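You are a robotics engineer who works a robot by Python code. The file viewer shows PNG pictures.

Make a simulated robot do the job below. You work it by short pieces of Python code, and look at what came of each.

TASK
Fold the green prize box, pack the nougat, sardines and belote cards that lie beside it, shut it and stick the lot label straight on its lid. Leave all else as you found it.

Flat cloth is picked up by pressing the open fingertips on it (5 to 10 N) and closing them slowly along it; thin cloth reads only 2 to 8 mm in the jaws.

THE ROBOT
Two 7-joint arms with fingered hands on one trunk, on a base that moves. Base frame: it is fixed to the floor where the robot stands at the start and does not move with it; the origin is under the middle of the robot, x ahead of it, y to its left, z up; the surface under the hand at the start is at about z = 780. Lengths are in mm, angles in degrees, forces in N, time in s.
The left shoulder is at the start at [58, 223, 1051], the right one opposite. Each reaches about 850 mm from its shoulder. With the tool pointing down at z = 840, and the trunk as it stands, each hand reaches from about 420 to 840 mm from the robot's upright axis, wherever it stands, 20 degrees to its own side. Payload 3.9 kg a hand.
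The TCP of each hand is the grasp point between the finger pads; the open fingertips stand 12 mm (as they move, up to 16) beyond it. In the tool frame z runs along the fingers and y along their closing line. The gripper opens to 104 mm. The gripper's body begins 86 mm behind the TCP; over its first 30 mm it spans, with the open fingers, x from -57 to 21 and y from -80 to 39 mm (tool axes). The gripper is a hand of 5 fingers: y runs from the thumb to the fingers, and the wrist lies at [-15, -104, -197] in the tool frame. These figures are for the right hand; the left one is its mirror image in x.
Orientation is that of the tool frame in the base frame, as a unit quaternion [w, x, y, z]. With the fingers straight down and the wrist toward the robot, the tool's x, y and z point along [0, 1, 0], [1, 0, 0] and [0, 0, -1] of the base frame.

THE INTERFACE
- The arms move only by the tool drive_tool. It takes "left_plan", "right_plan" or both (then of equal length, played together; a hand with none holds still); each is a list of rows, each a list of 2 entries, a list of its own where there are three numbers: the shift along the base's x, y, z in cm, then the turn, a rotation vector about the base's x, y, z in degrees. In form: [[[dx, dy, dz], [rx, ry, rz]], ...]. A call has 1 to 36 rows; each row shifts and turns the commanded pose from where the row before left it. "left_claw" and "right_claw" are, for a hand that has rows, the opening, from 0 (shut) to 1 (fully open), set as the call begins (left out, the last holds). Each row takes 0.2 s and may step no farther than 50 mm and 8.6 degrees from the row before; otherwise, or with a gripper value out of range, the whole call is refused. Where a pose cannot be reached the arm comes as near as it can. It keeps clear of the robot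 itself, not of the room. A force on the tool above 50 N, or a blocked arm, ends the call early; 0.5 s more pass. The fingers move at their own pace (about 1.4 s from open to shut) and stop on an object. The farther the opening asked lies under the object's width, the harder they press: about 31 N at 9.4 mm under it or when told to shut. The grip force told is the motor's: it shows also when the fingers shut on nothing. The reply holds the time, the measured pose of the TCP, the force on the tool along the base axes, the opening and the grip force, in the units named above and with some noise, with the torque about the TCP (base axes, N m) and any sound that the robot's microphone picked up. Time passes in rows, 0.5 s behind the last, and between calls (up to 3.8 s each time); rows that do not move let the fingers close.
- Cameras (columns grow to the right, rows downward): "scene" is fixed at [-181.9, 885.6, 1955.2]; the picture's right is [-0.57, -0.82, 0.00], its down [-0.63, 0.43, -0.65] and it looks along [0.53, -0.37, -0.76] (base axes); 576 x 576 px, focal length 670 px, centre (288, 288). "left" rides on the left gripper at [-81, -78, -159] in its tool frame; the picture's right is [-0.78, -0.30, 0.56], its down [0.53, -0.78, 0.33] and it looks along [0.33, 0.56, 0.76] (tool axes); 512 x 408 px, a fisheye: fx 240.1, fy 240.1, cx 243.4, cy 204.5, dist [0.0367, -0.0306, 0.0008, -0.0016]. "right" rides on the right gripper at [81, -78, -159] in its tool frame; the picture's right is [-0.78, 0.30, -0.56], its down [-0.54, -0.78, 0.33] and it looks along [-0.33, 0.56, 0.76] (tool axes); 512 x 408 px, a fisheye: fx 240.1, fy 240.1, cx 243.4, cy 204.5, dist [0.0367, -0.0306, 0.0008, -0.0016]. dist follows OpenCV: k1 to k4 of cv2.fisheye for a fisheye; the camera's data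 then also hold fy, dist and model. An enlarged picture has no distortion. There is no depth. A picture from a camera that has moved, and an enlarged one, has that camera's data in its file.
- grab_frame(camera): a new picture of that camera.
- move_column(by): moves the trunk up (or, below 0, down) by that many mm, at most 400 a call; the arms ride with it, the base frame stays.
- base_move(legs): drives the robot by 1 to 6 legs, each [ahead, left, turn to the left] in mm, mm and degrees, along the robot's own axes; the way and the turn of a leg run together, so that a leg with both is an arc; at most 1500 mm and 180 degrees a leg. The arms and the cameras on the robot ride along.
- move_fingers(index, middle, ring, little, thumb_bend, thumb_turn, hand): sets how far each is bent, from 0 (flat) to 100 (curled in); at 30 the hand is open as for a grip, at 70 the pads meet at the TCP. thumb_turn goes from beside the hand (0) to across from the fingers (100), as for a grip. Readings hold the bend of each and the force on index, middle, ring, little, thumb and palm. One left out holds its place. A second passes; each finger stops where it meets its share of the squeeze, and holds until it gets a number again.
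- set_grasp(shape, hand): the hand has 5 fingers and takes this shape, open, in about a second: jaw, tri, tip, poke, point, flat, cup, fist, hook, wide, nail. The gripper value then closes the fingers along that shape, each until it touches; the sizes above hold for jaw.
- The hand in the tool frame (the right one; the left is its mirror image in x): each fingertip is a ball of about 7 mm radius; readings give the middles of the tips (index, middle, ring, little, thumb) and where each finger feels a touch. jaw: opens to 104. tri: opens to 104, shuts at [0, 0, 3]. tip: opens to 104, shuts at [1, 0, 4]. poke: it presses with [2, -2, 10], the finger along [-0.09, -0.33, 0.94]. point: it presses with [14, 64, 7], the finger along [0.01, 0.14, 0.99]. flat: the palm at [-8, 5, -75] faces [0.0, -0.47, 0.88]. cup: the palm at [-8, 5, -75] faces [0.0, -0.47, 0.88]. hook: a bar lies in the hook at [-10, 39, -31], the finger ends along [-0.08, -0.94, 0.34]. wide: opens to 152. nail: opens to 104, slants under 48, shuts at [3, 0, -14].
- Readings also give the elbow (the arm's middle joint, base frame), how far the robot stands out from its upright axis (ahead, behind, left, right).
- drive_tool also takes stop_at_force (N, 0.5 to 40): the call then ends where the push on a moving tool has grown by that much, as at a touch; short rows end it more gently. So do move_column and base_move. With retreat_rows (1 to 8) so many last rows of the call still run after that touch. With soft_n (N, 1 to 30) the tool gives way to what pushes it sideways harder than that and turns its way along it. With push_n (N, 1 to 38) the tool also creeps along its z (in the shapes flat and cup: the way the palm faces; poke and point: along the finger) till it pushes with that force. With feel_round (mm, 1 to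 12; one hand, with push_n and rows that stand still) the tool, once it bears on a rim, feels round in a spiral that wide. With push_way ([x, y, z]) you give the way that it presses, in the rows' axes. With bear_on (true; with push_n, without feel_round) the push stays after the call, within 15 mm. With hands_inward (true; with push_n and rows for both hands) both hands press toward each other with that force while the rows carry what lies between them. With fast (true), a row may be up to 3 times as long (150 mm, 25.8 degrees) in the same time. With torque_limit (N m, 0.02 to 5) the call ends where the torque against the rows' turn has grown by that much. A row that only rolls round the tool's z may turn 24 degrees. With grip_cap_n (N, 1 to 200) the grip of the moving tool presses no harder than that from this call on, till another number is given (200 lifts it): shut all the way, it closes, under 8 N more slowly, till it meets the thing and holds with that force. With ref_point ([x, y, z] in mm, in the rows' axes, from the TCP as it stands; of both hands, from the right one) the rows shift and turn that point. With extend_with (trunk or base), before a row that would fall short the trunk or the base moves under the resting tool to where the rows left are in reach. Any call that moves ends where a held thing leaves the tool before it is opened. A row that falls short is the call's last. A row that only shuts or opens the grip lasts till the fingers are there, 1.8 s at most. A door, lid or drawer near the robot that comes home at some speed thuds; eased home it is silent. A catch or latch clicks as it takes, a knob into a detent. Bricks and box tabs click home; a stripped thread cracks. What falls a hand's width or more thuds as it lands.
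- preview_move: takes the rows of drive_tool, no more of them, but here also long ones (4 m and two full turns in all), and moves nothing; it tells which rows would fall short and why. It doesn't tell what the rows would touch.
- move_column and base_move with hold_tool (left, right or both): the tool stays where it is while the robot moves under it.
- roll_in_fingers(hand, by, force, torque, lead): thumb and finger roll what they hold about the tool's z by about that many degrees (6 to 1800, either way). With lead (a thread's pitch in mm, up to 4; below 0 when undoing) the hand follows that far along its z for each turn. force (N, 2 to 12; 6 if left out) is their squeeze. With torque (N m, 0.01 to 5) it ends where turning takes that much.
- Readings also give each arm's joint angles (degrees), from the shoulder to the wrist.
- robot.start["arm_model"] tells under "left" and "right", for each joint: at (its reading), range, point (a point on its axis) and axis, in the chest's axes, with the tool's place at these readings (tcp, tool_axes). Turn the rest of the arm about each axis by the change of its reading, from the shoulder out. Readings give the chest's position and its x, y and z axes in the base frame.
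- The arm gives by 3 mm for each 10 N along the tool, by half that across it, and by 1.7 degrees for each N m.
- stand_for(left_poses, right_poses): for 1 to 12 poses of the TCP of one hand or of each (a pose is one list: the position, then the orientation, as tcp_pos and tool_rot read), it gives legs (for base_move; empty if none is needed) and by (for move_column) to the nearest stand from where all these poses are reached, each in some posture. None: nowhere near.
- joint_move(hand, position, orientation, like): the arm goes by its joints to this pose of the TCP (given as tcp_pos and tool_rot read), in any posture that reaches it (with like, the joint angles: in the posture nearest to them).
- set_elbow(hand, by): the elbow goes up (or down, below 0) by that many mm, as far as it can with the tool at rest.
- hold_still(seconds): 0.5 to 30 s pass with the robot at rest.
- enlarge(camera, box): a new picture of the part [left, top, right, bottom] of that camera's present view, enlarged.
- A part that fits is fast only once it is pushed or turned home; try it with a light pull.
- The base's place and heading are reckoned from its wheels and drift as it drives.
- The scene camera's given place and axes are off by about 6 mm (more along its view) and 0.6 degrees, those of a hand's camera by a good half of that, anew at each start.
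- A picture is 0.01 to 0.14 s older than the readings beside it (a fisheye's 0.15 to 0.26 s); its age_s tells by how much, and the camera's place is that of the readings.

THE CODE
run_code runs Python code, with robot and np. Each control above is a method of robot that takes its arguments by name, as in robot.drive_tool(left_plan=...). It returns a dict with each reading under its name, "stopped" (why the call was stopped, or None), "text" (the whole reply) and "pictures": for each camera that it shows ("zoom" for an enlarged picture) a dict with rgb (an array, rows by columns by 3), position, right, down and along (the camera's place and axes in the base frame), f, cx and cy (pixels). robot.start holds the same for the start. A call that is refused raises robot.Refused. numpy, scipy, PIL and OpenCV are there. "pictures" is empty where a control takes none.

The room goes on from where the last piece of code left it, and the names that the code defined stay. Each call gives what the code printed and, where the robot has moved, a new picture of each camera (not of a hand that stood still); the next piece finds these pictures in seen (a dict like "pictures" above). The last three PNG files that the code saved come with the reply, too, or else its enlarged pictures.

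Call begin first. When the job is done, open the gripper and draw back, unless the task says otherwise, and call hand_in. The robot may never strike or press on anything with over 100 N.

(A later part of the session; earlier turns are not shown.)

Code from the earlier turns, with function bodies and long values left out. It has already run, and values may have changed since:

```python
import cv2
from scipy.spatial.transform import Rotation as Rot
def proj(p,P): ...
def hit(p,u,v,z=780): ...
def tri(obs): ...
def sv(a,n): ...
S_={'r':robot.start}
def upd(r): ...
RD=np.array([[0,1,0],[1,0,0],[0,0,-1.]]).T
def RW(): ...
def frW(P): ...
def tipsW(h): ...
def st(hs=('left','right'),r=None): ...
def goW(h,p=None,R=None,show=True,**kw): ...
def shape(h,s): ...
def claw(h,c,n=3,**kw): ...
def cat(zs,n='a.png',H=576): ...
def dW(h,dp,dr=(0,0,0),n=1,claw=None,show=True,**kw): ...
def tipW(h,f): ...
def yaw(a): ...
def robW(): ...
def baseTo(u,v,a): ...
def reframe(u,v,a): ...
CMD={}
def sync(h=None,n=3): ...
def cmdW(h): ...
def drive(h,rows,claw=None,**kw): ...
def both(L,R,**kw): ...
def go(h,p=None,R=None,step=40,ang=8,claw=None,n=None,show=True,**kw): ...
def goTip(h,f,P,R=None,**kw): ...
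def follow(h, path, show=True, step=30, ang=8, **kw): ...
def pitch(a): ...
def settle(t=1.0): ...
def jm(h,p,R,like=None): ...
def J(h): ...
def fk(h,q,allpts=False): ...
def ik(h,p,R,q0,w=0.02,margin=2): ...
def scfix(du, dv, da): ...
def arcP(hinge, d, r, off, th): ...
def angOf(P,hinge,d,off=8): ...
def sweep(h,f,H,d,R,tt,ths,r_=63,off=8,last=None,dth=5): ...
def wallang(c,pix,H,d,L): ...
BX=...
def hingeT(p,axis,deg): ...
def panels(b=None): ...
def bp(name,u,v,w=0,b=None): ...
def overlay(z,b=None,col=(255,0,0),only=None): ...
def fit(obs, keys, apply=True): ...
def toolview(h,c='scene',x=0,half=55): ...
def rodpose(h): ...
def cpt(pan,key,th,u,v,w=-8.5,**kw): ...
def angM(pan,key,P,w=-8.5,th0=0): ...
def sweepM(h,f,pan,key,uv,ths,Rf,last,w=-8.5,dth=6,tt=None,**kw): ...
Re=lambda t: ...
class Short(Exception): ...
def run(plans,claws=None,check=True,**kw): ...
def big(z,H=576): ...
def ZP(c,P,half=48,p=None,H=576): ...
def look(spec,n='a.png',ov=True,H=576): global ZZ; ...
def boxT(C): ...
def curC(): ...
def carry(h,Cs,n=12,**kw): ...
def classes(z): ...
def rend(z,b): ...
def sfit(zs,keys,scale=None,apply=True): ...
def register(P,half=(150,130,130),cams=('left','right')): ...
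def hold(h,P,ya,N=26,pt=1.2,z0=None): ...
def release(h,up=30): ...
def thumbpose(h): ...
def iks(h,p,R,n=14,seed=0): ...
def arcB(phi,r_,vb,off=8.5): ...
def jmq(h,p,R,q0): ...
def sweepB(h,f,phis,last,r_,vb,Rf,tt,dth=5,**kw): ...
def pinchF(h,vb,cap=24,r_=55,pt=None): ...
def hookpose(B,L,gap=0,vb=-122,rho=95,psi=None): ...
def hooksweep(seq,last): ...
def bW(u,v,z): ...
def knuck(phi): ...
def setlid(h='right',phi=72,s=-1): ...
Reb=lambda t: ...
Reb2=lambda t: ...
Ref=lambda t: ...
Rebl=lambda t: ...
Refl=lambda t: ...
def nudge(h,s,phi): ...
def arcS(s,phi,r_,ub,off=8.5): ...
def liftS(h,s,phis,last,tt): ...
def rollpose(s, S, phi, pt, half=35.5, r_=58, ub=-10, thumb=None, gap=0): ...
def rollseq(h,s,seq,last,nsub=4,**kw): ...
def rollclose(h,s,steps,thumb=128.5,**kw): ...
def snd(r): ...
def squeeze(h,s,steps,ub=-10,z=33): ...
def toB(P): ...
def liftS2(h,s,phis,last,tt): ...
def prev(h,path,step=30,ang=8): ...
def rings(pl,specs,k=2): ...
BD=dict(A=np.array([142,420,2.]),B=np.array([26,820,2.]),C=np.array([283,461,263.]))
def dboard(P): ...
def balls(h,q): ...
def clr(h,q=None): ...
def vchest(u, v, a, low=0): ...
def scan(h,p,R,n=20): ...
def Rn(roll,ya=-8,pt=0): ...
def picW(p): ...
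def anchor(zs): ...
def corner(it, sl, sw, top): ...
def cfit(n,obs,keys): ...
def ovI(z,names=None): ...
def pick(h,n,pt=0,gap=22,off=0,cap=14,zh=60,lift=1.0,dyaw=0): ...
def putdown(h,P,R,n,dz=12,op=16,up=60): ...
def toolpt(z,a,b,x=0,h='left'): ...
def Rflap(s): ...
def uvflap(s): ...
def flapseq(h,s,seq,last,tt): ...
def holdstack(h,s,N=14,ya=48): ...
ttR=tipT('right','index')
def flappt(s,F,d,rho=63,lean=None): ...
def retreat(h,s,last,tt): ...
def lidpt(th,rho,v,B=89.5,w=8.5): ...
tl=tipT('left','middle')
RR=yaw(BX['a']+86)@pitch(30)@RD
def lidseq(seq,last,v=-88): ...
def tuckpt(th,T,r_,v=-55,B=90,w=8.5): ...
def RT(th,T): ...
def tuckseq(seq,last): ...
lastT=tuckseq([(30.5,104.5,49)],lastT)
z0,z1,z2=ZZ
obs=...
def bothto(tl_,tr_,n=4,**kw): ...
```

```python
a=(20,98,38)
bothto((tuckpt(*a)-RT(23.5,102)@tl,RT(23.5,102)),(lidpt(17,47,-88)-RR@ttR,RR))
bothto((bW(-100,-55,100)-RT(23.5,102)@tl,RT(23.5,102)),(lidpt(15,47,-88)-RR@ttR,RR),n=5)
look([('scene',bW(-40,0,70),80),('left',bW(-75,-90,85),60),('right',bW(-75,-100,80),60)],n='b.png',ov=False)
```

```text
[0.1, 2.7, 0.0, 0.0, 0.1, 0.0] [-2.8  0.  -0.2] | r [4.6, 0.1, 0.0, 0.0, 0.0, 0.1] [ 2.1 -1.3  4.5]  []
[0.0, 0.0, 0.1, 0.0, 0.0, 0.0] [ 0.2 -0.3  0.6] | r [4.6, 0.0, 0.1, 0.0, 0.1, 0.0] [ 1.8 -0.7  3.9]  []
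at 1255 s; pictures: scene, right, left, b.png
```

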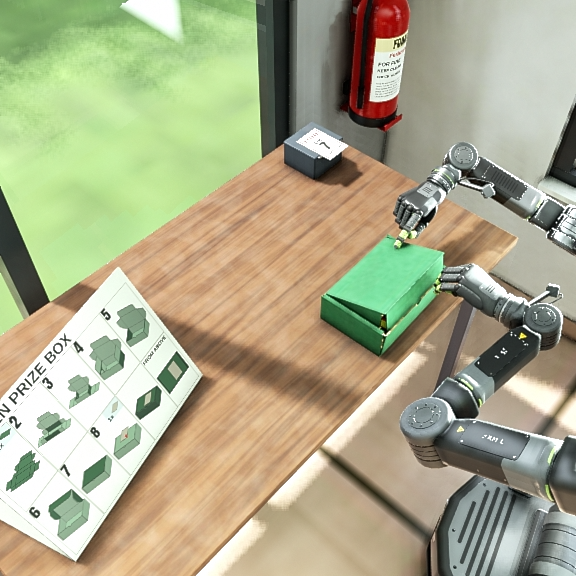

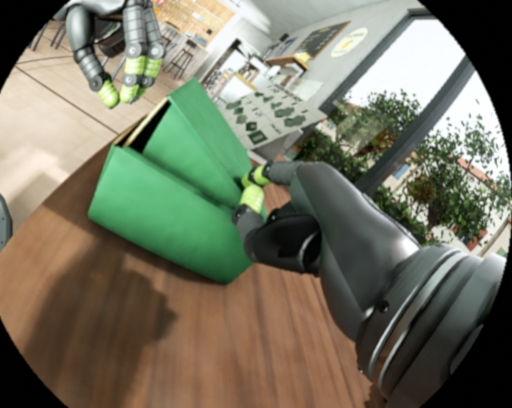

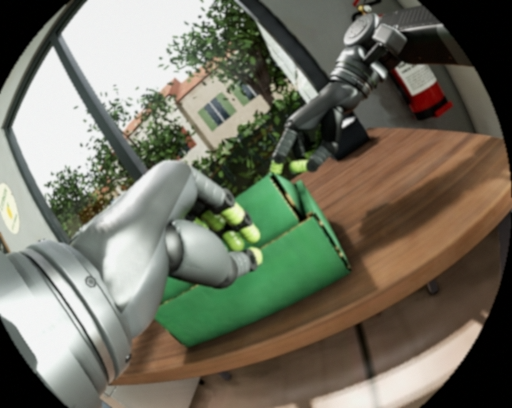

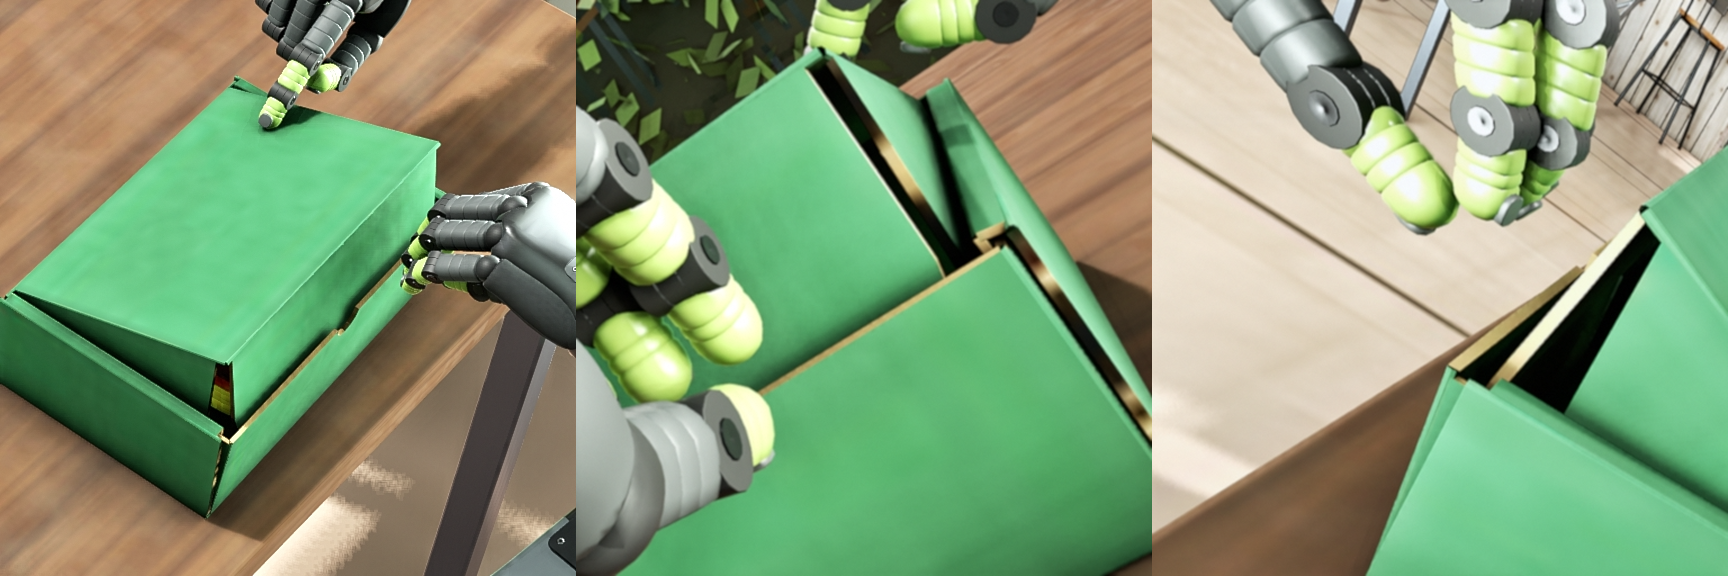

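```python
Rp=yaw(BX['a']-25)@pitch(8)@RD
follow('left',[(bW(-105,-30,150)-RT(23.5,102)@tl,RT(23.5,102)),(bW(-50,20,150)-Rp@tl,Rp)],step=20,show=False); J('left')
goW('left',bW(-48,20,128)-Rp@tl,Rp,step=8,show=False)
for z_ in (112,100,92):
    r=goW('left',bW(-48,20,z_)-Rp@tl,Rp,step=4,stop_at_force=6); print(toB(tipW('left','middle')).round(1),r['right_finger forces'],snd(r))
    if r['stopped']: break
look([('scene',bW(-20,0,70),80),('left',bW(-50,-70,80),110),('right',bW(-30,-100,80),110)],n='b.png',ov=False)
```

```text
j left [80.8, 6.8, -58.9, 103.8, 43.1, -89.0, 41.7] elbow [-288.  344.  182.]
t=1260.4 stop=None
  l p=[-79.3, 30.8, 115.0] rot=[-1.7, -7.9, -23.3] F=[-1.1, 0.9, 1.8] op=3.3 ff=[0.1, 0.0, 0.0, 0.1, 2.6, 0.0]
[-47.2  21.  112.1] [0.0, 0.0, 0.1, 0.1, 0.0, 0.0] []
t=1261.4 stop=None
  l p=[-79.3, 29.3, 103.3] rot=[-1.7, -7.9, -23.3] F=[-2.1, 1.0, 1.2] op=3.2 ff=[0.1, 0.0, 0.0, 0.0, 2.5, 0.0]
[-47.2  19.4 100.4] [0.1, 0.1, 0.0, 0.1, 0.0, 0.0] []
t=1262.2 stop=None
  l p=[-79.7, 31.0, 95.4] rot=[-1.7, -7.9, -23.3] F=[-1.2, 1.2, 0.7] op=3.2 ff=[0.0, 0.1, 0.0, 0.0, 2.1, 0.0]
[-47.6  21.2  92.5] [0.0, 0.1, 0.0, 0.1, 0.0, 0.0] []
at 1262 s; pictures: scene, right, left, b.png
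```

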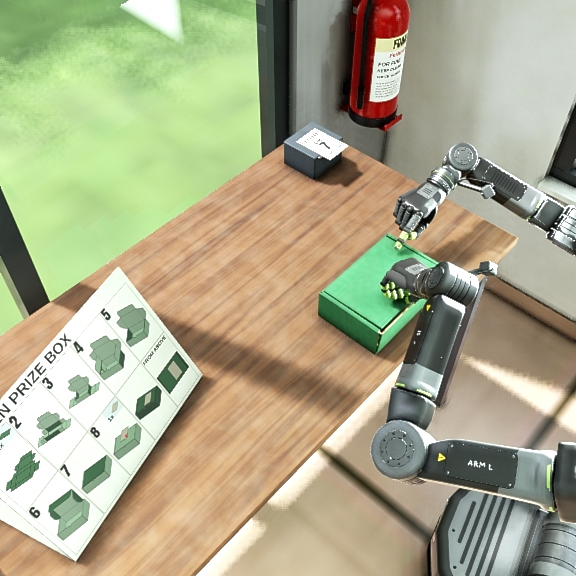

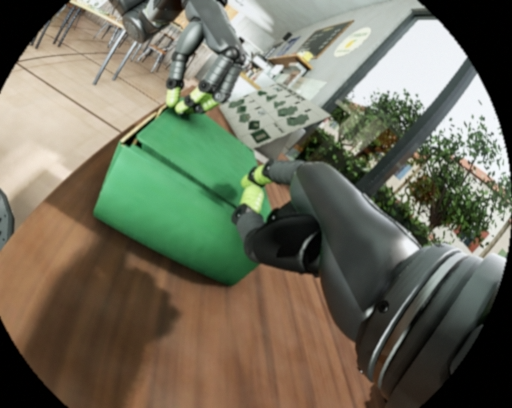

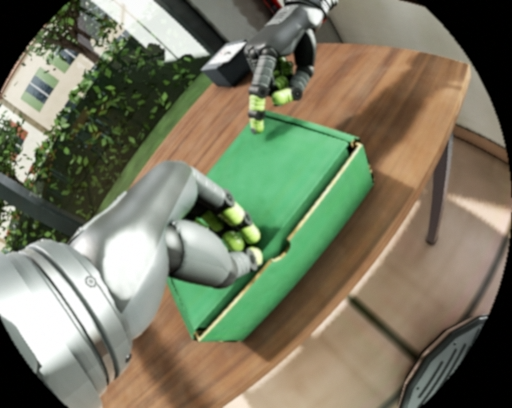

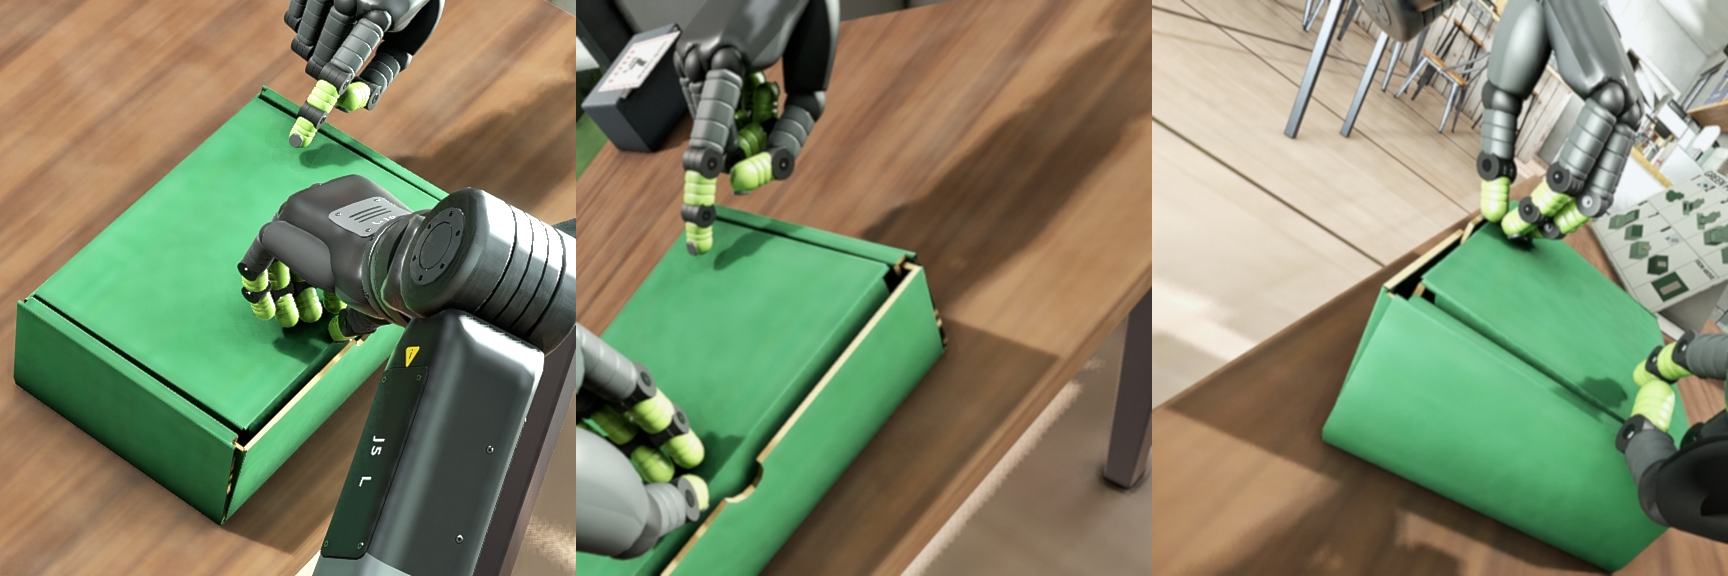

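```python
goW('right',bW(0,-190,150)-RR@ttR,yaw(BX['a']+75)@pitch(25)@RD,step=20,show=False)
for i in range(5):
    r=dW('left',[0,0,-3],n=2,stop_at_force=5,show=False); r2=settle(0.5); r2=S_['r']
    print(tipW('left','thumb').round(1),r2['left_finger forces'],r2['left_wrist_force'],snd(r),bool(r['stopped']))
    if r['stopped'] or max(r2['left_finger forces'])>7: break
look([('scene',bW(-20,0,70),80),('left',bW(-50,-70,80),110),('right',bW(-30,-100,80),110)],n='b.png',ov=False)
```

```text
[-86.1  33.6  86.5] [0.1, 0.1, 0.1, 0.0, 1.4, 0.1] [0.2, -0.4, 1.1] [] False
[-87.5  34.   87.7] [0.1, 0.0, 0.0, 0.1, 7.4, 0.0] [-1.7, -0.3, 4.4] [] False
at 1267 s; pictures: scene, right, left, b.png
```

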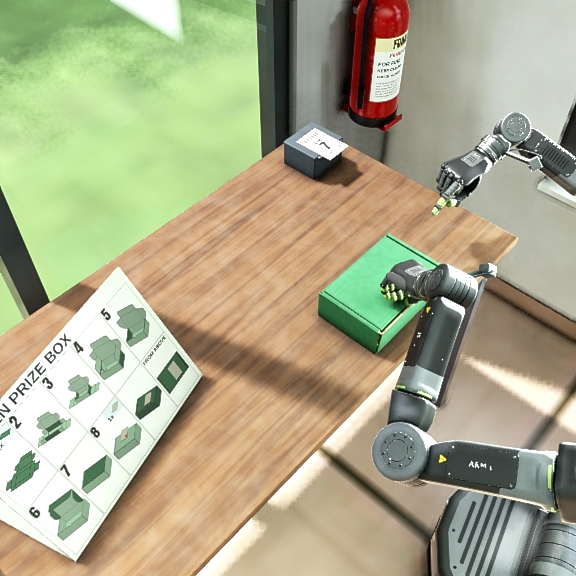

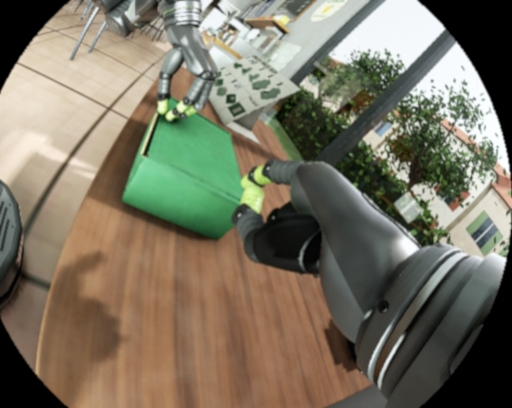

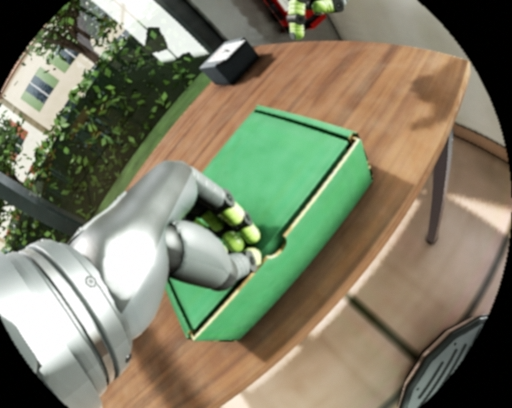

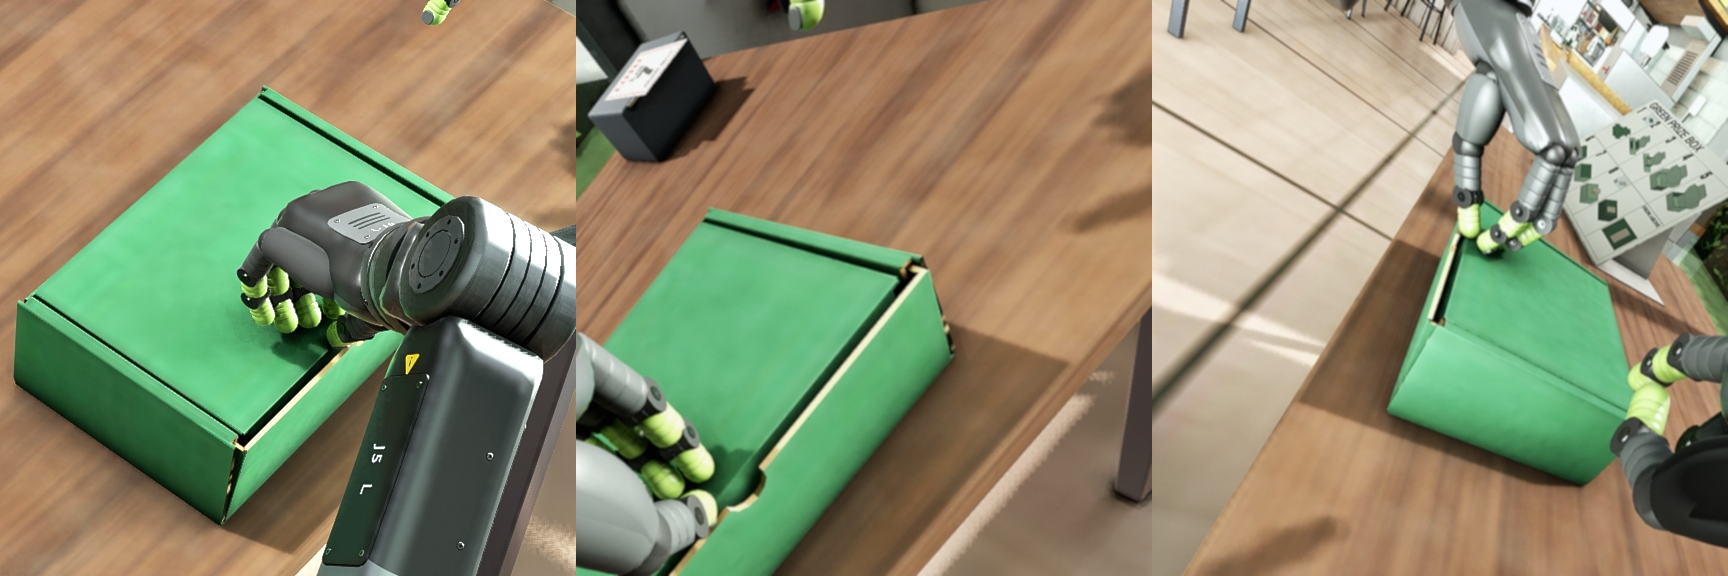

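```python
dW('left',[0,0,12],n=8); dW('left',[0,0,30],n=3,show=False)
goW('left',bW(-90,190,140),yaw(-55)@pitch(20)@RD,step=25,show=False)
settle(3.0)
BX.update(L=90,B=89,T=88,u=BX['u']+6)
look([('scene',bW(0,0,60),80),('left',bW(0,0,60),110),('right',bW(0,0,60),110)],n='b.png',ov=False)
sfit(ZZ,['u','v','a'],scale=(4,1.5))
cat([overlay(z) for z in ZZ],'a.png')
```

```text
t=1268.9 stop=None
  l p=[-79.4, 31.4, 101.7] rot=[-1.7, -7.9, -23.3] F=[-0.6, 0.5, 0.0] op=5.0 ff=[0.1, 0.1, 0.1, 0.0, 0.0, 0.1]
{'u': -9.5, 'v': 17.1, 'a': 0.5} miss 4099.0
at 1275 s; pictures: scene, left, b.png, a.png
```

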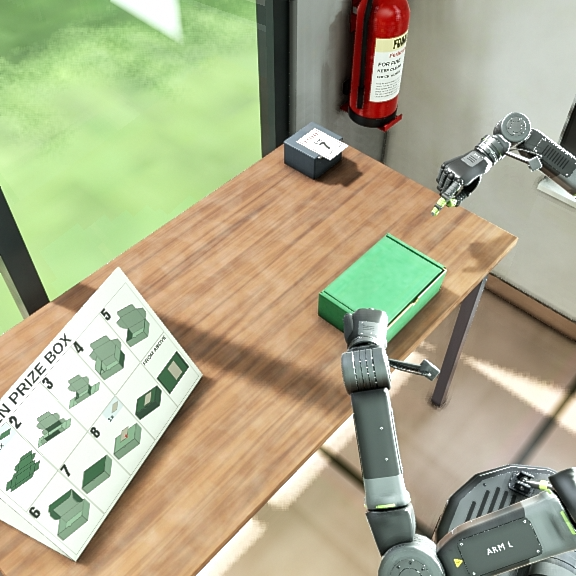

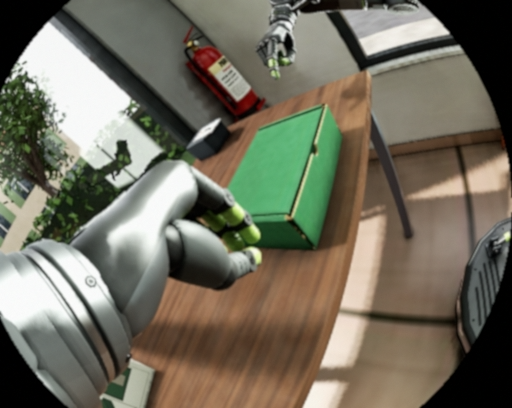

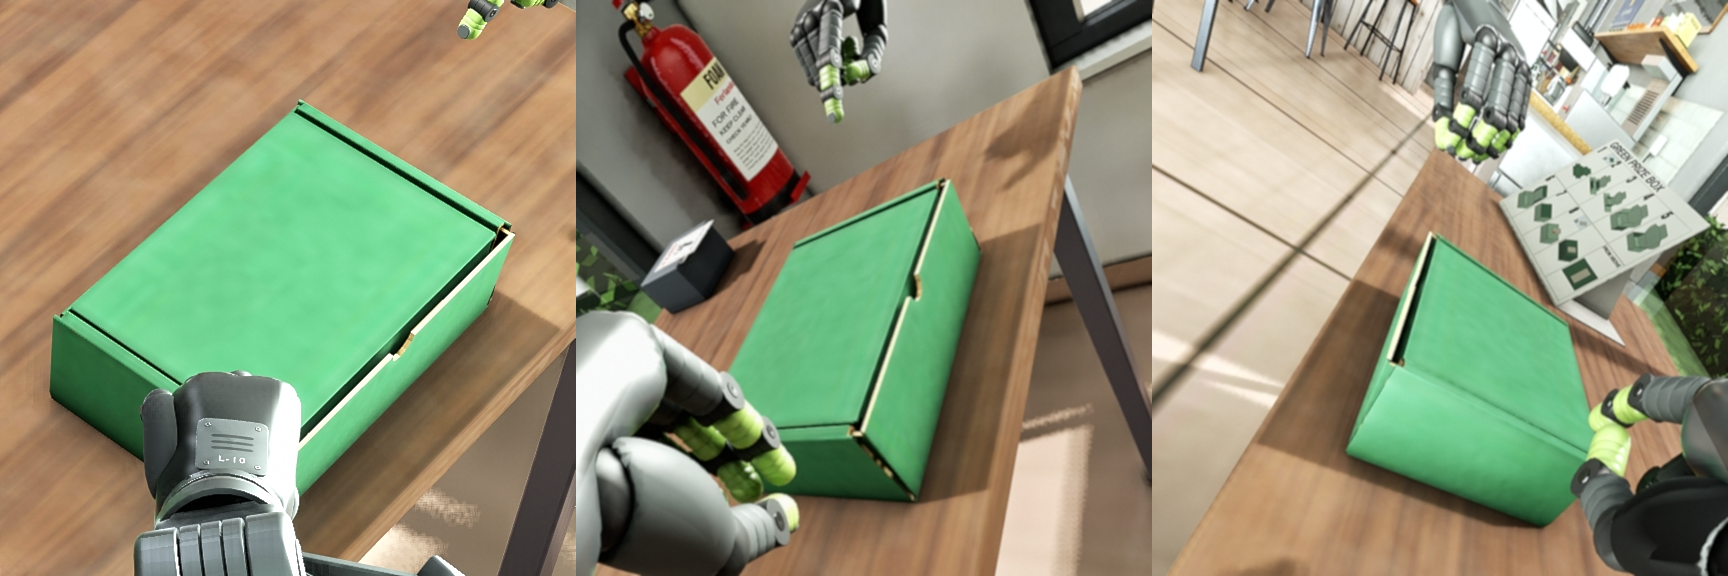

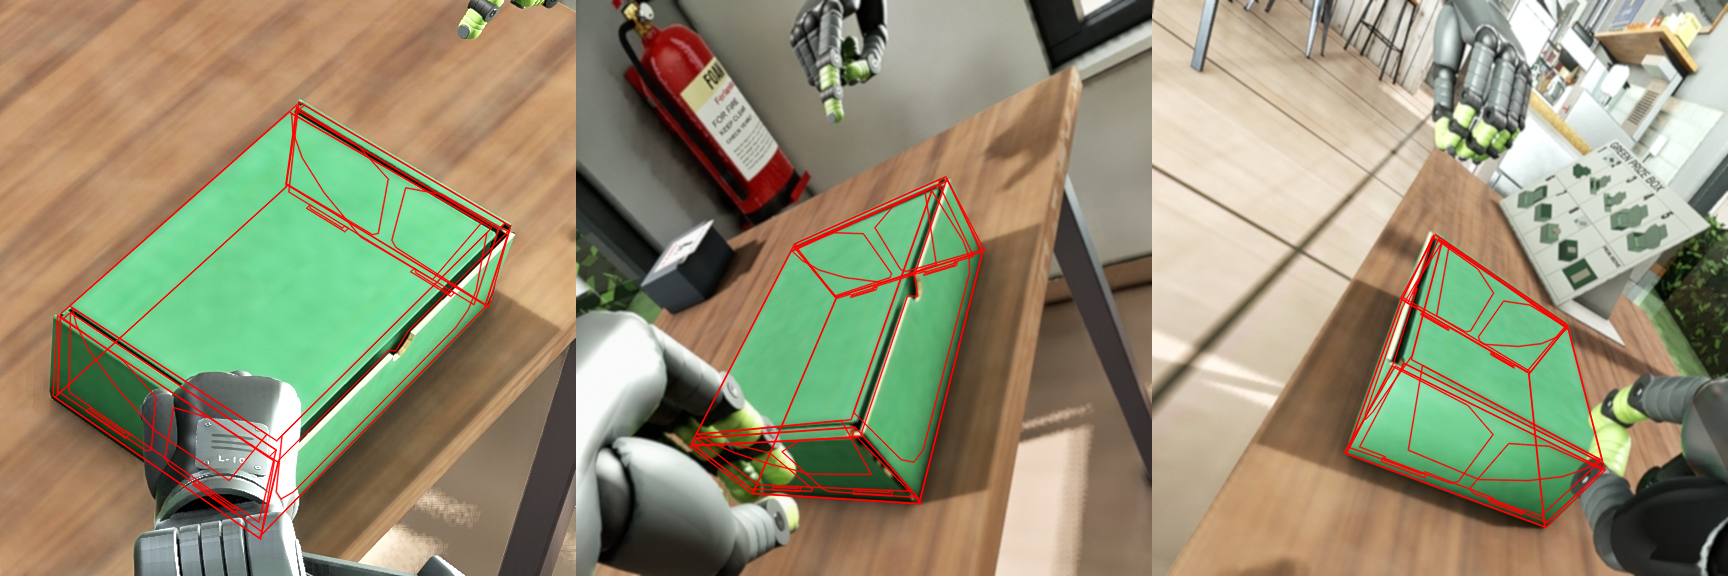

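```python
shape('right','jaw'); claw('right',0.5,3)
goW('right',[170,-250,190],yaw(10)@pitch(20)@RD); J('right')
look([('scene',[420,-240,60],36),('right',[420,-240,60],60)],n='b.png',ov=False,H=800)
```

```text
t=1280.3 stop=None
  r p=[168.1, -249.5, 188.9] rot=[2.0, -19.8, 9.6] F=[0.3, -0.8, -0.3] op=52.1 ff=[0.0, 0.0, 0.1, 0.0, 0.0, 0.0]
  j right [69.9, 52.9, -29.0, 81.5, 49.8, -66.3, 14.5] elbow [-238. -391.  189.]
at 1280 s; pictures: scene, right, b.png
```

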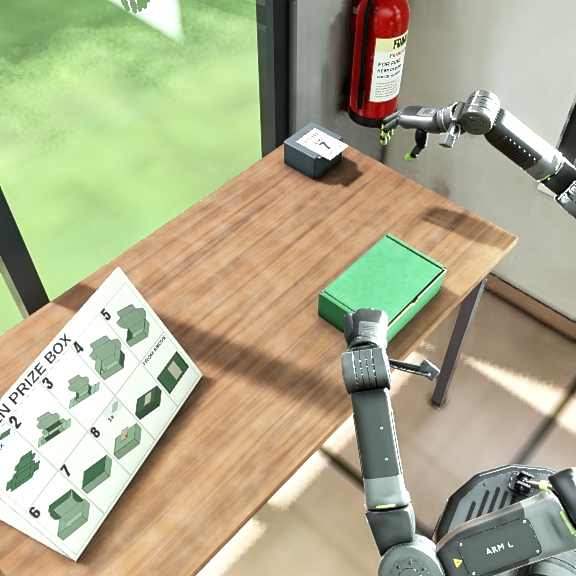

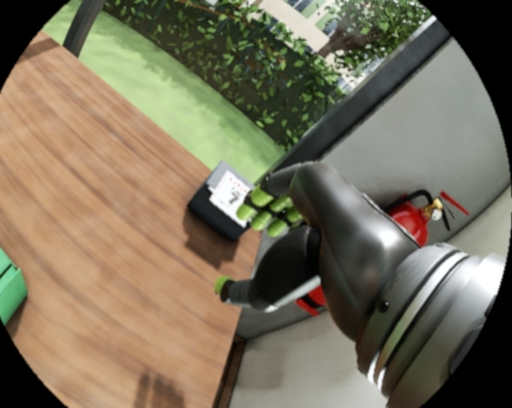

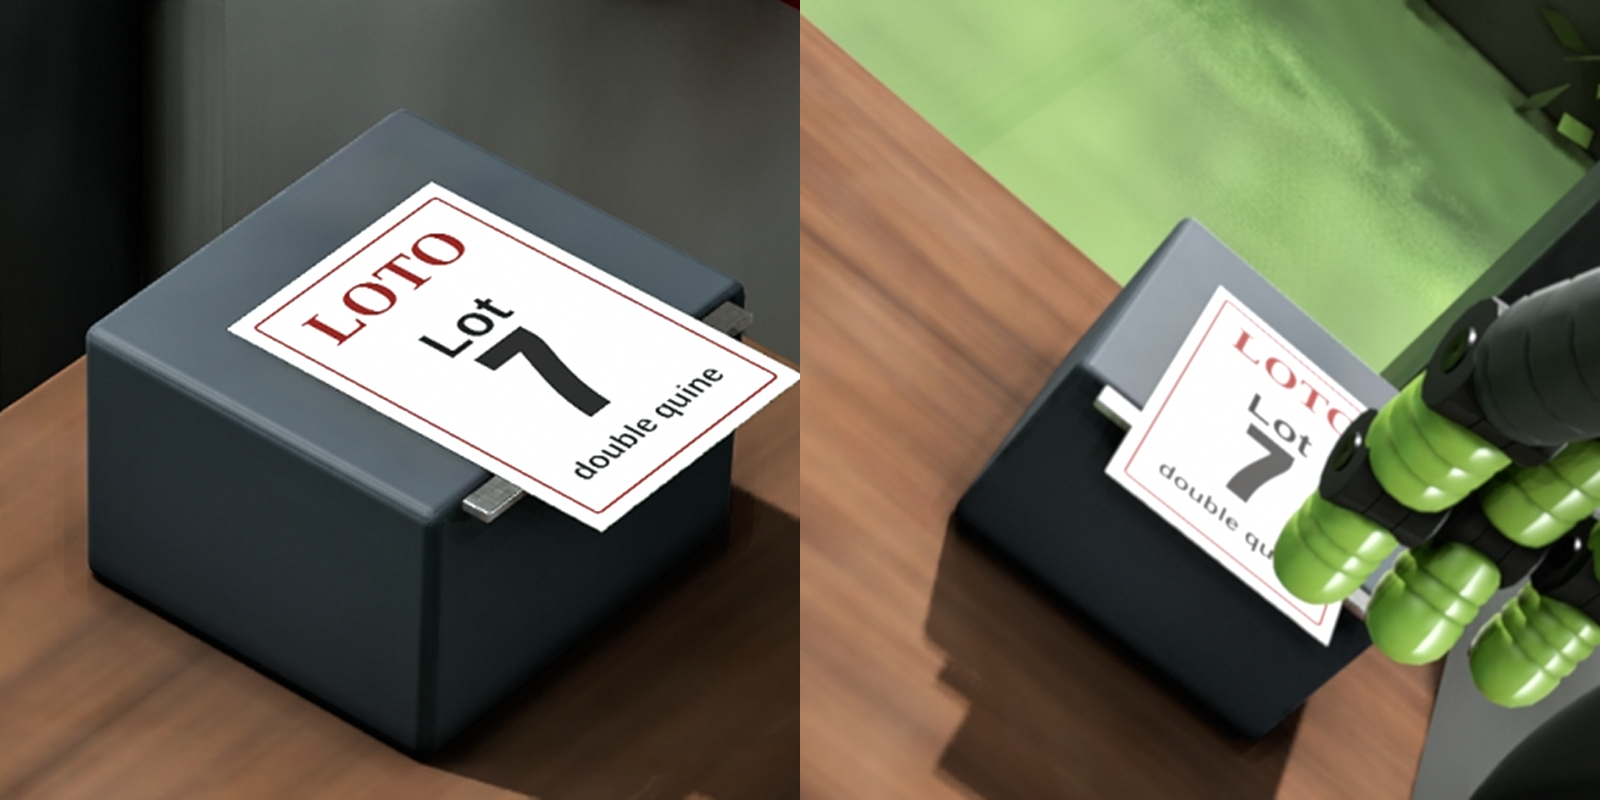

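```python
z0,z1=ZZ
for n,a,b in [('farL',(228,329),(420,285)),('nearL',(602,531),(304,472)),('nearR',(801,379),(527,647)),('dtopNL',(432,520),(285,368)),('dbotNL',(428,755),(155,515)),('dtopFL',(88,335),(388,217)),('barNL',(490,516),(296,402))]:
    X,e=tri([(z0,*a),(z1,*b)]); print(n,X.round(1),np.round(e,1))
for zz in (70,):
    Q=np.array([hit(z0,*a,zz) for a in [(228,329),(432,182),(801,379),(602,531)]]); print(Q.round(1),np.linalg.norm(Q-np.roll(Q,1,0),axis=1).round(1))
```

```text
farL [ 457.7 -218.6   73.7] [0.1 0.1]
nearL [ 343.7 -221.7   72.8] [0.4 0.4]
nearR [ 346.5 -298.2   71.9] [0.1 0.1]
dtopNL [ 378.2 -201.3   69.9] [0.1 0.1]
dbotNL [ 3.760e+02 -2.008e+02  2.000e-01] [0.1 0.1]
dtopFL [ 483.3 -197.2   71. ] [0.1 0.1]
barNL [ 367.3 -209.4   71.6] [0.4 0.4]
[[ 461.  -222.3   70. ]
 [ 462.9 -298.9   70. ]
 [ 347.8 -300.    70. ]
 [ 346.2 -224.8   70. ]] [114.7  76.6 115.   75.1]
at 1280 s; pictures: none, as the robot has not moved
```

```python
LB=dict(u=402,v=-259.5,a=1.2,z=73,L=114,W=76)
e1=(BD['B']-BD['A']); e1/=np.linalg.norm(e1); e2=(BD['C']-BD['A']); e2/=np.linalg.norm(e2)
Pc=BD['A']+50*e1+80*e2
zs=ZP('scene',Pc,30,H=900)
# rectify onto the board plane
S=6; aa,bb=np.meshgrid(np.arange(110,0,-1/S),np.arange(140,20,-1/S))
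P=BD['A']+aa[...,None]*e1+bb[...,None]*e2; uv=proj(zs,P).astype(np.float32)-0.5
im=cv2.remap(np.ascontiguousarray(zs['rgb']),uv[...,0],uv[...,1],cv2.INTER_CUBIC); sv(im,'b.png'); print(im.shape)
```

```text
(720, 660, 3)
at 1280 s; pictures: b.png
```

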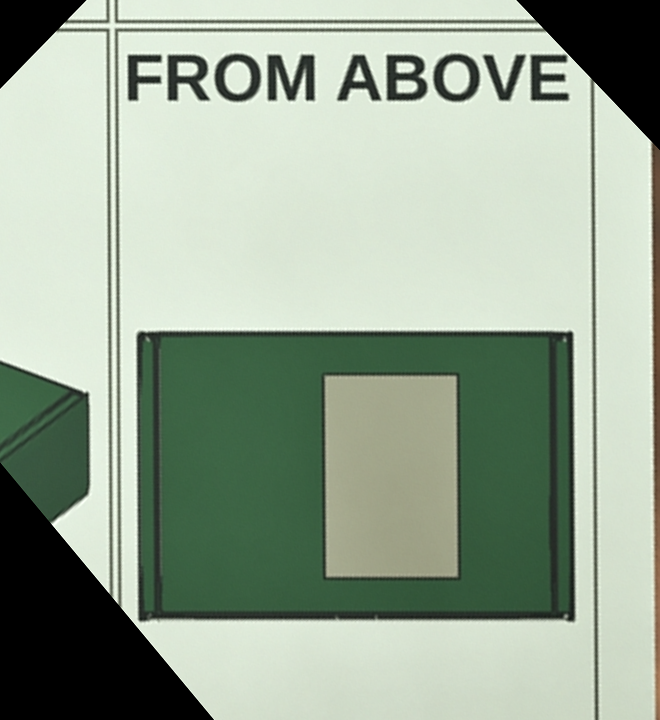

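```python
goW('left',[-130,260,190],yaw(-50)@pitch(15)@RD,show=False)
goW('right',[130,-200,190],yaw(5)@pitch(35)@RD,show=False)
baseTo(-520,-45,13.4); sync(n=2)
shape('right','tri'); claw('right',0.3,5); print(S_['r']['right_fingertips'])
Rl=yaw(LB['a'])@pitch(63)@RD
pth=[([230,-260,130],yaw(1)@pitch(50)@RD),([290,-260,75],Rl),([353,-260,73],Rl)]
print(prev('right',pth))
for p_,R_ in pth:
    qq,e=ik('right',np.array(p_,float),R_,S_['r']['right_joint angles']); print(qq.round(),round(e,1),fk('right',qq,True)[2][[3,5]].round().tolist())
look([('left',bW(0,0,60),100),('right',[400,-250,60],60)],n='b.png',ov=True)
```

```text
None [-516.4  -46.6   13.9]
[[8.4, 22.0, 4.5], [-9.2, 21.7, 4.1], [-24.8, -7.2, -55.3], [-37.3, -7.7, -62.8], [-0.1, -24.1, 2.8]]
ok
[ 39.  44. -20. 100.  -7. -42.  53.] 0.0 [[-228.0, -435.0, 77.0], [12.0, -279.0, 177.0]]
[38. 15.  7. 76. -9. -6. 19.] 0.0 [[-229.0, -293.0, 8.0], [67.0, -280.0, 71.0]]
[ 64.  38. -58.  53. -68. -30. 131.] 0.1 [[-149.0, -380.0, 129.0], [130.0, -280.0, 70.0]]
at 1289 s; pictures: scene, right, left, b.png
```

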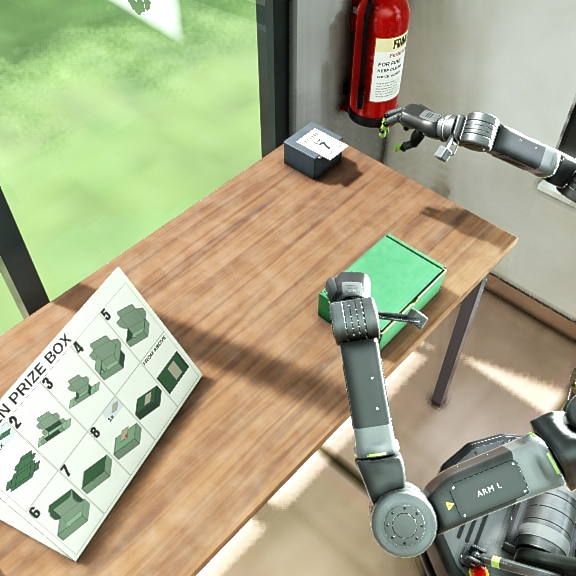

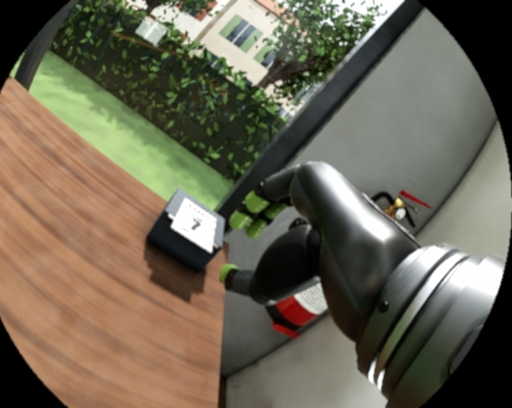

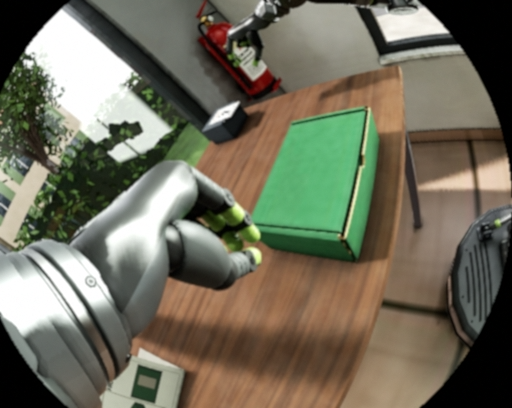

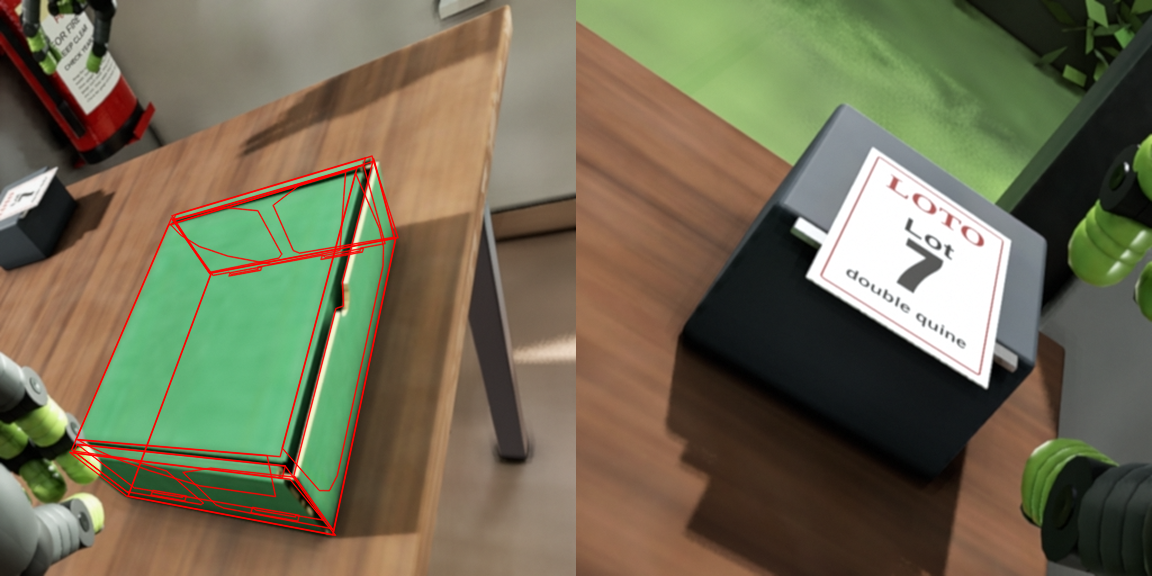

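```python
z1=ZZ[1]
Q=np.array([hit(z1,a-576,b,73) for a,b in [(872,148),(1011,240),(988,388),(806,277)]]); print(Q.round(1),np.linalg.norm(Q-np.roll(Q,1,0),axis=1).round(1))
def lowest(h):
    b=balls(h,S_['r'][h+'_joint angles']); v=[(round(x[1][2]-x[2]),x[0]) for x in b if x[1][0]>-190 and x[1][1]>-450]; return min(v)
r=upd(robot.set_elbow(hand='right',by=80)); J('right')
for p_,R_ in [([230,-258,150],yaw(1)@pitch(45)@RD),([270,-258,115],yaw(1)@pitch(55)@RD),([300,-258,90],Rl)]:
    goW('right',p_,R_,show=False); J('right'); print(lowest('right'))
look([('scene',[330,-250,70],60),('right',[370,-258,73],70),('left',[250,-258,73],60)],n='b.png',ov=False)
```

```text
[[ 461.4 -216.1   73. ]
 [ 464.7 -292.3   73. ]
 [ 349.8 -295.8   73. ]
 [ 346.9 -219.3   73. ]] [114.6  76.2 115.   76.6]
  j right [78.0, 67.6, -60.1, 105.1, 29.1, -52.3, 58.3] elbow [-211. -506.  234.]
  j right [66.8, 61.7, -58.0, 100.5, 1.1, -48.4, 76.1] elbow [-198. -486.  194.]
(153, 'fore')
  j right [58.6, 54.2, -54.7, 88.3, -26.0, -39.9, 92.9] elbow [-199. -460.  153.]
(83, 'wrist')
  j right [53.7, 45.5, -48.8, 74.8, -53.7, -34.0, 111.4] elbow [-188. -424.  114.]
(27, 'wrist')
at 1293 s; pictures: scene, right, b.png
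```

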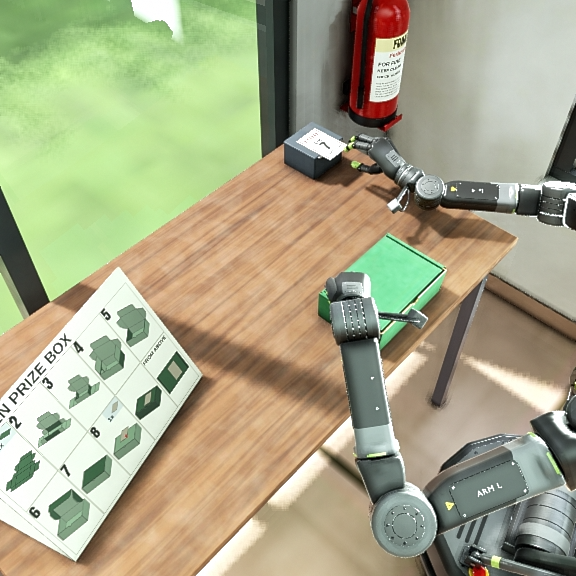

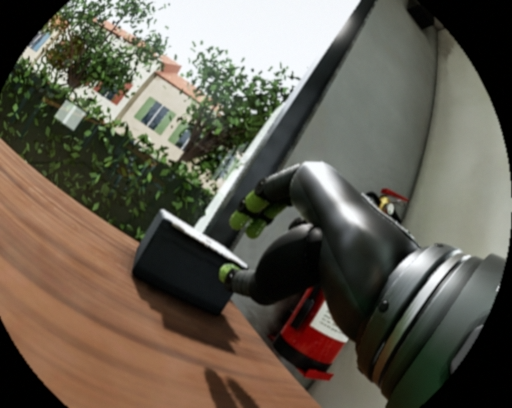

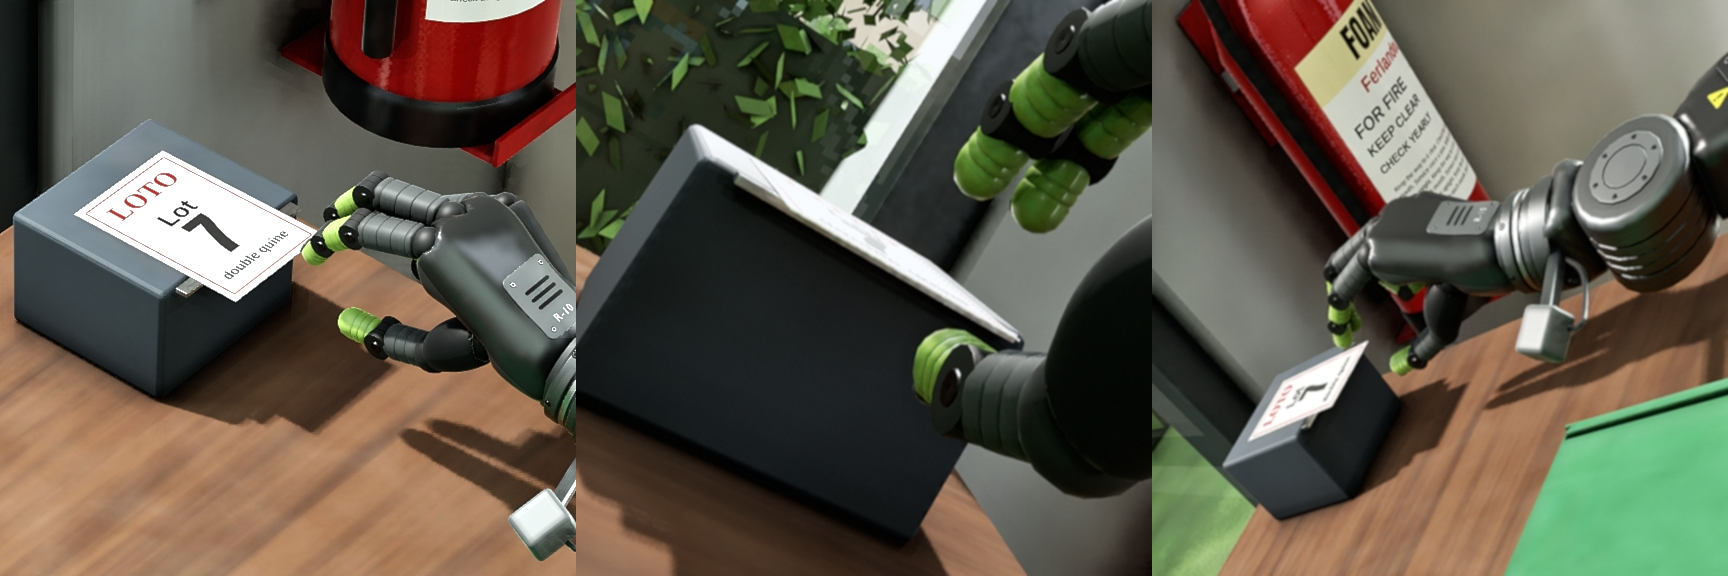

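```python
LB.update(u=405.7,v=-255.9,a=1.7)
Rl=yaw(LB['a'])@pitch(60)@RD; mid=np.array([0,-1,3.6])
Pp=np.array([LB['u'],LB['v'],73.])+yaw(LB['a'])@[-57.4+12.5,0,0]
goW('right',Pp+[-45,0,2]-Rl@mid,Rl,claw=0.22,show=False); print(lowest('right'))
goW('right',Pp-Rl@mid,Rl,step=6,stop_at_force=2); print(lowest('right'),tipsW('right')[[0,1,4]].round(1).tolist()); J('right')
look([('scene',[370,-255,70],36),('right',[370,-258,73],60),('left',[360,-258,73],24)],n='b.png',ov=False)
```

```text
(28, 'wrist')
t=1296.3 stop=None
  r p=[358.7, -255.5, 76.4] rot=[0.8, -60.2, 1.4] F=[0.4, -0.7, 0.9] op=20.6 ff=[0.0, 0.0, 0.0, 0.0, 0.1, 0.0]
(24, 'wrist') [[370.7, -246.0, 90.4], [371.7, -263.6, 90.0], [352.2, -255.4, 57.6]]
  j right [62.4, 36.9, -50.0, 54.3, -62.6, -24.0, 120.2] elbow [-151. -375.  125.]
at 1296 s; pictures: scene, right, b.png
```

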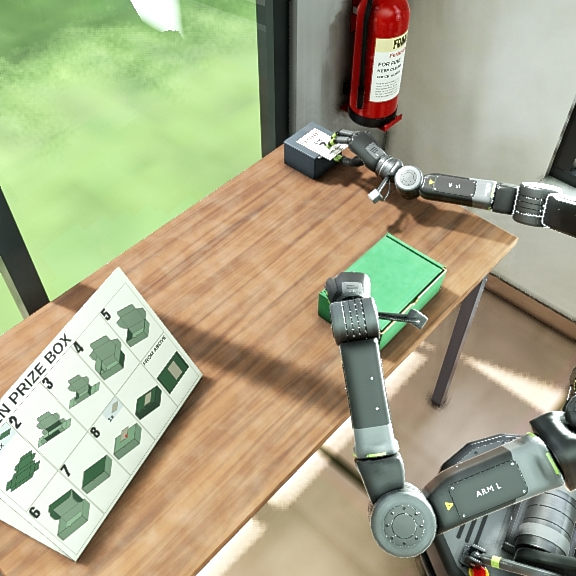

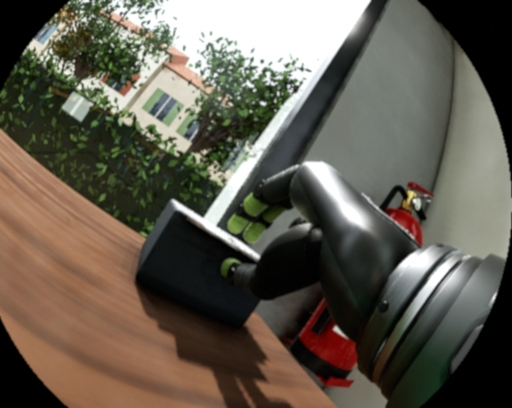

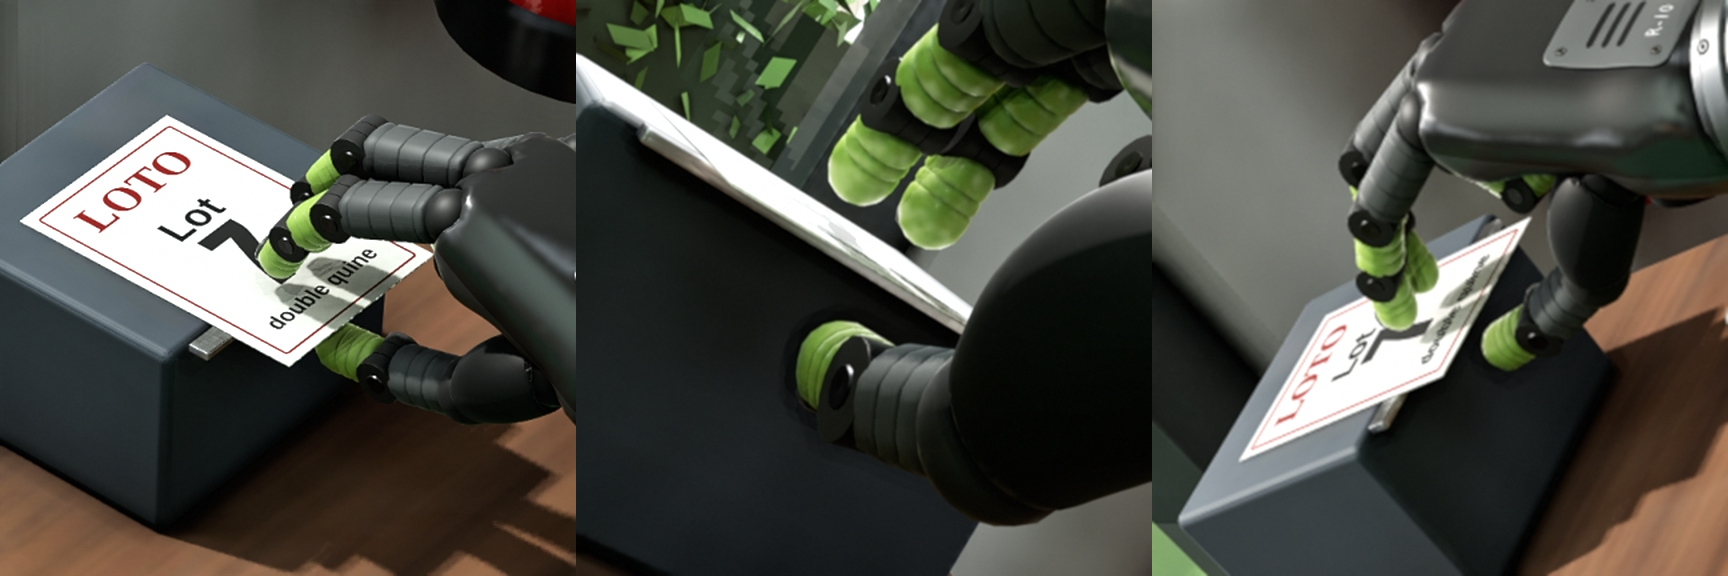

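```python
dW('right',[1,0,-1],show=False)
claw('right',0.0,8,grip_cap_n=7); st('right'); print(tipsW('right')[[0,1,4]].round(1).tolist(),S_['r']['right_touch'],snd(S_['r']))
look([('scene',[380,-255,70],36),('right',[370,-258,73],60),('left',[380,-258,73],24)],n='b.png',ov=False)
```

```text
t=1299.5 stop=None
  r p=[359.1, -256.1, 76.8] rot=[0.8, -60.5, 1.2] F=[2.5, 0.5, 2.7] op=2.0 ff=[5.1, 4.5, 0.0, 0.0, 6.9, 0.1]
[[365.9, -247.2, 81.8], [367.6, -264.4, 83.0], [357.4, -256.1, 69.5]] [[10.0, 4.4, 7.1], [-6.0, 5.4, 9.6], None, None, [0.0, -8.3, -12.7]] []
at 1300 s; pictures: scene, right, b.png
```

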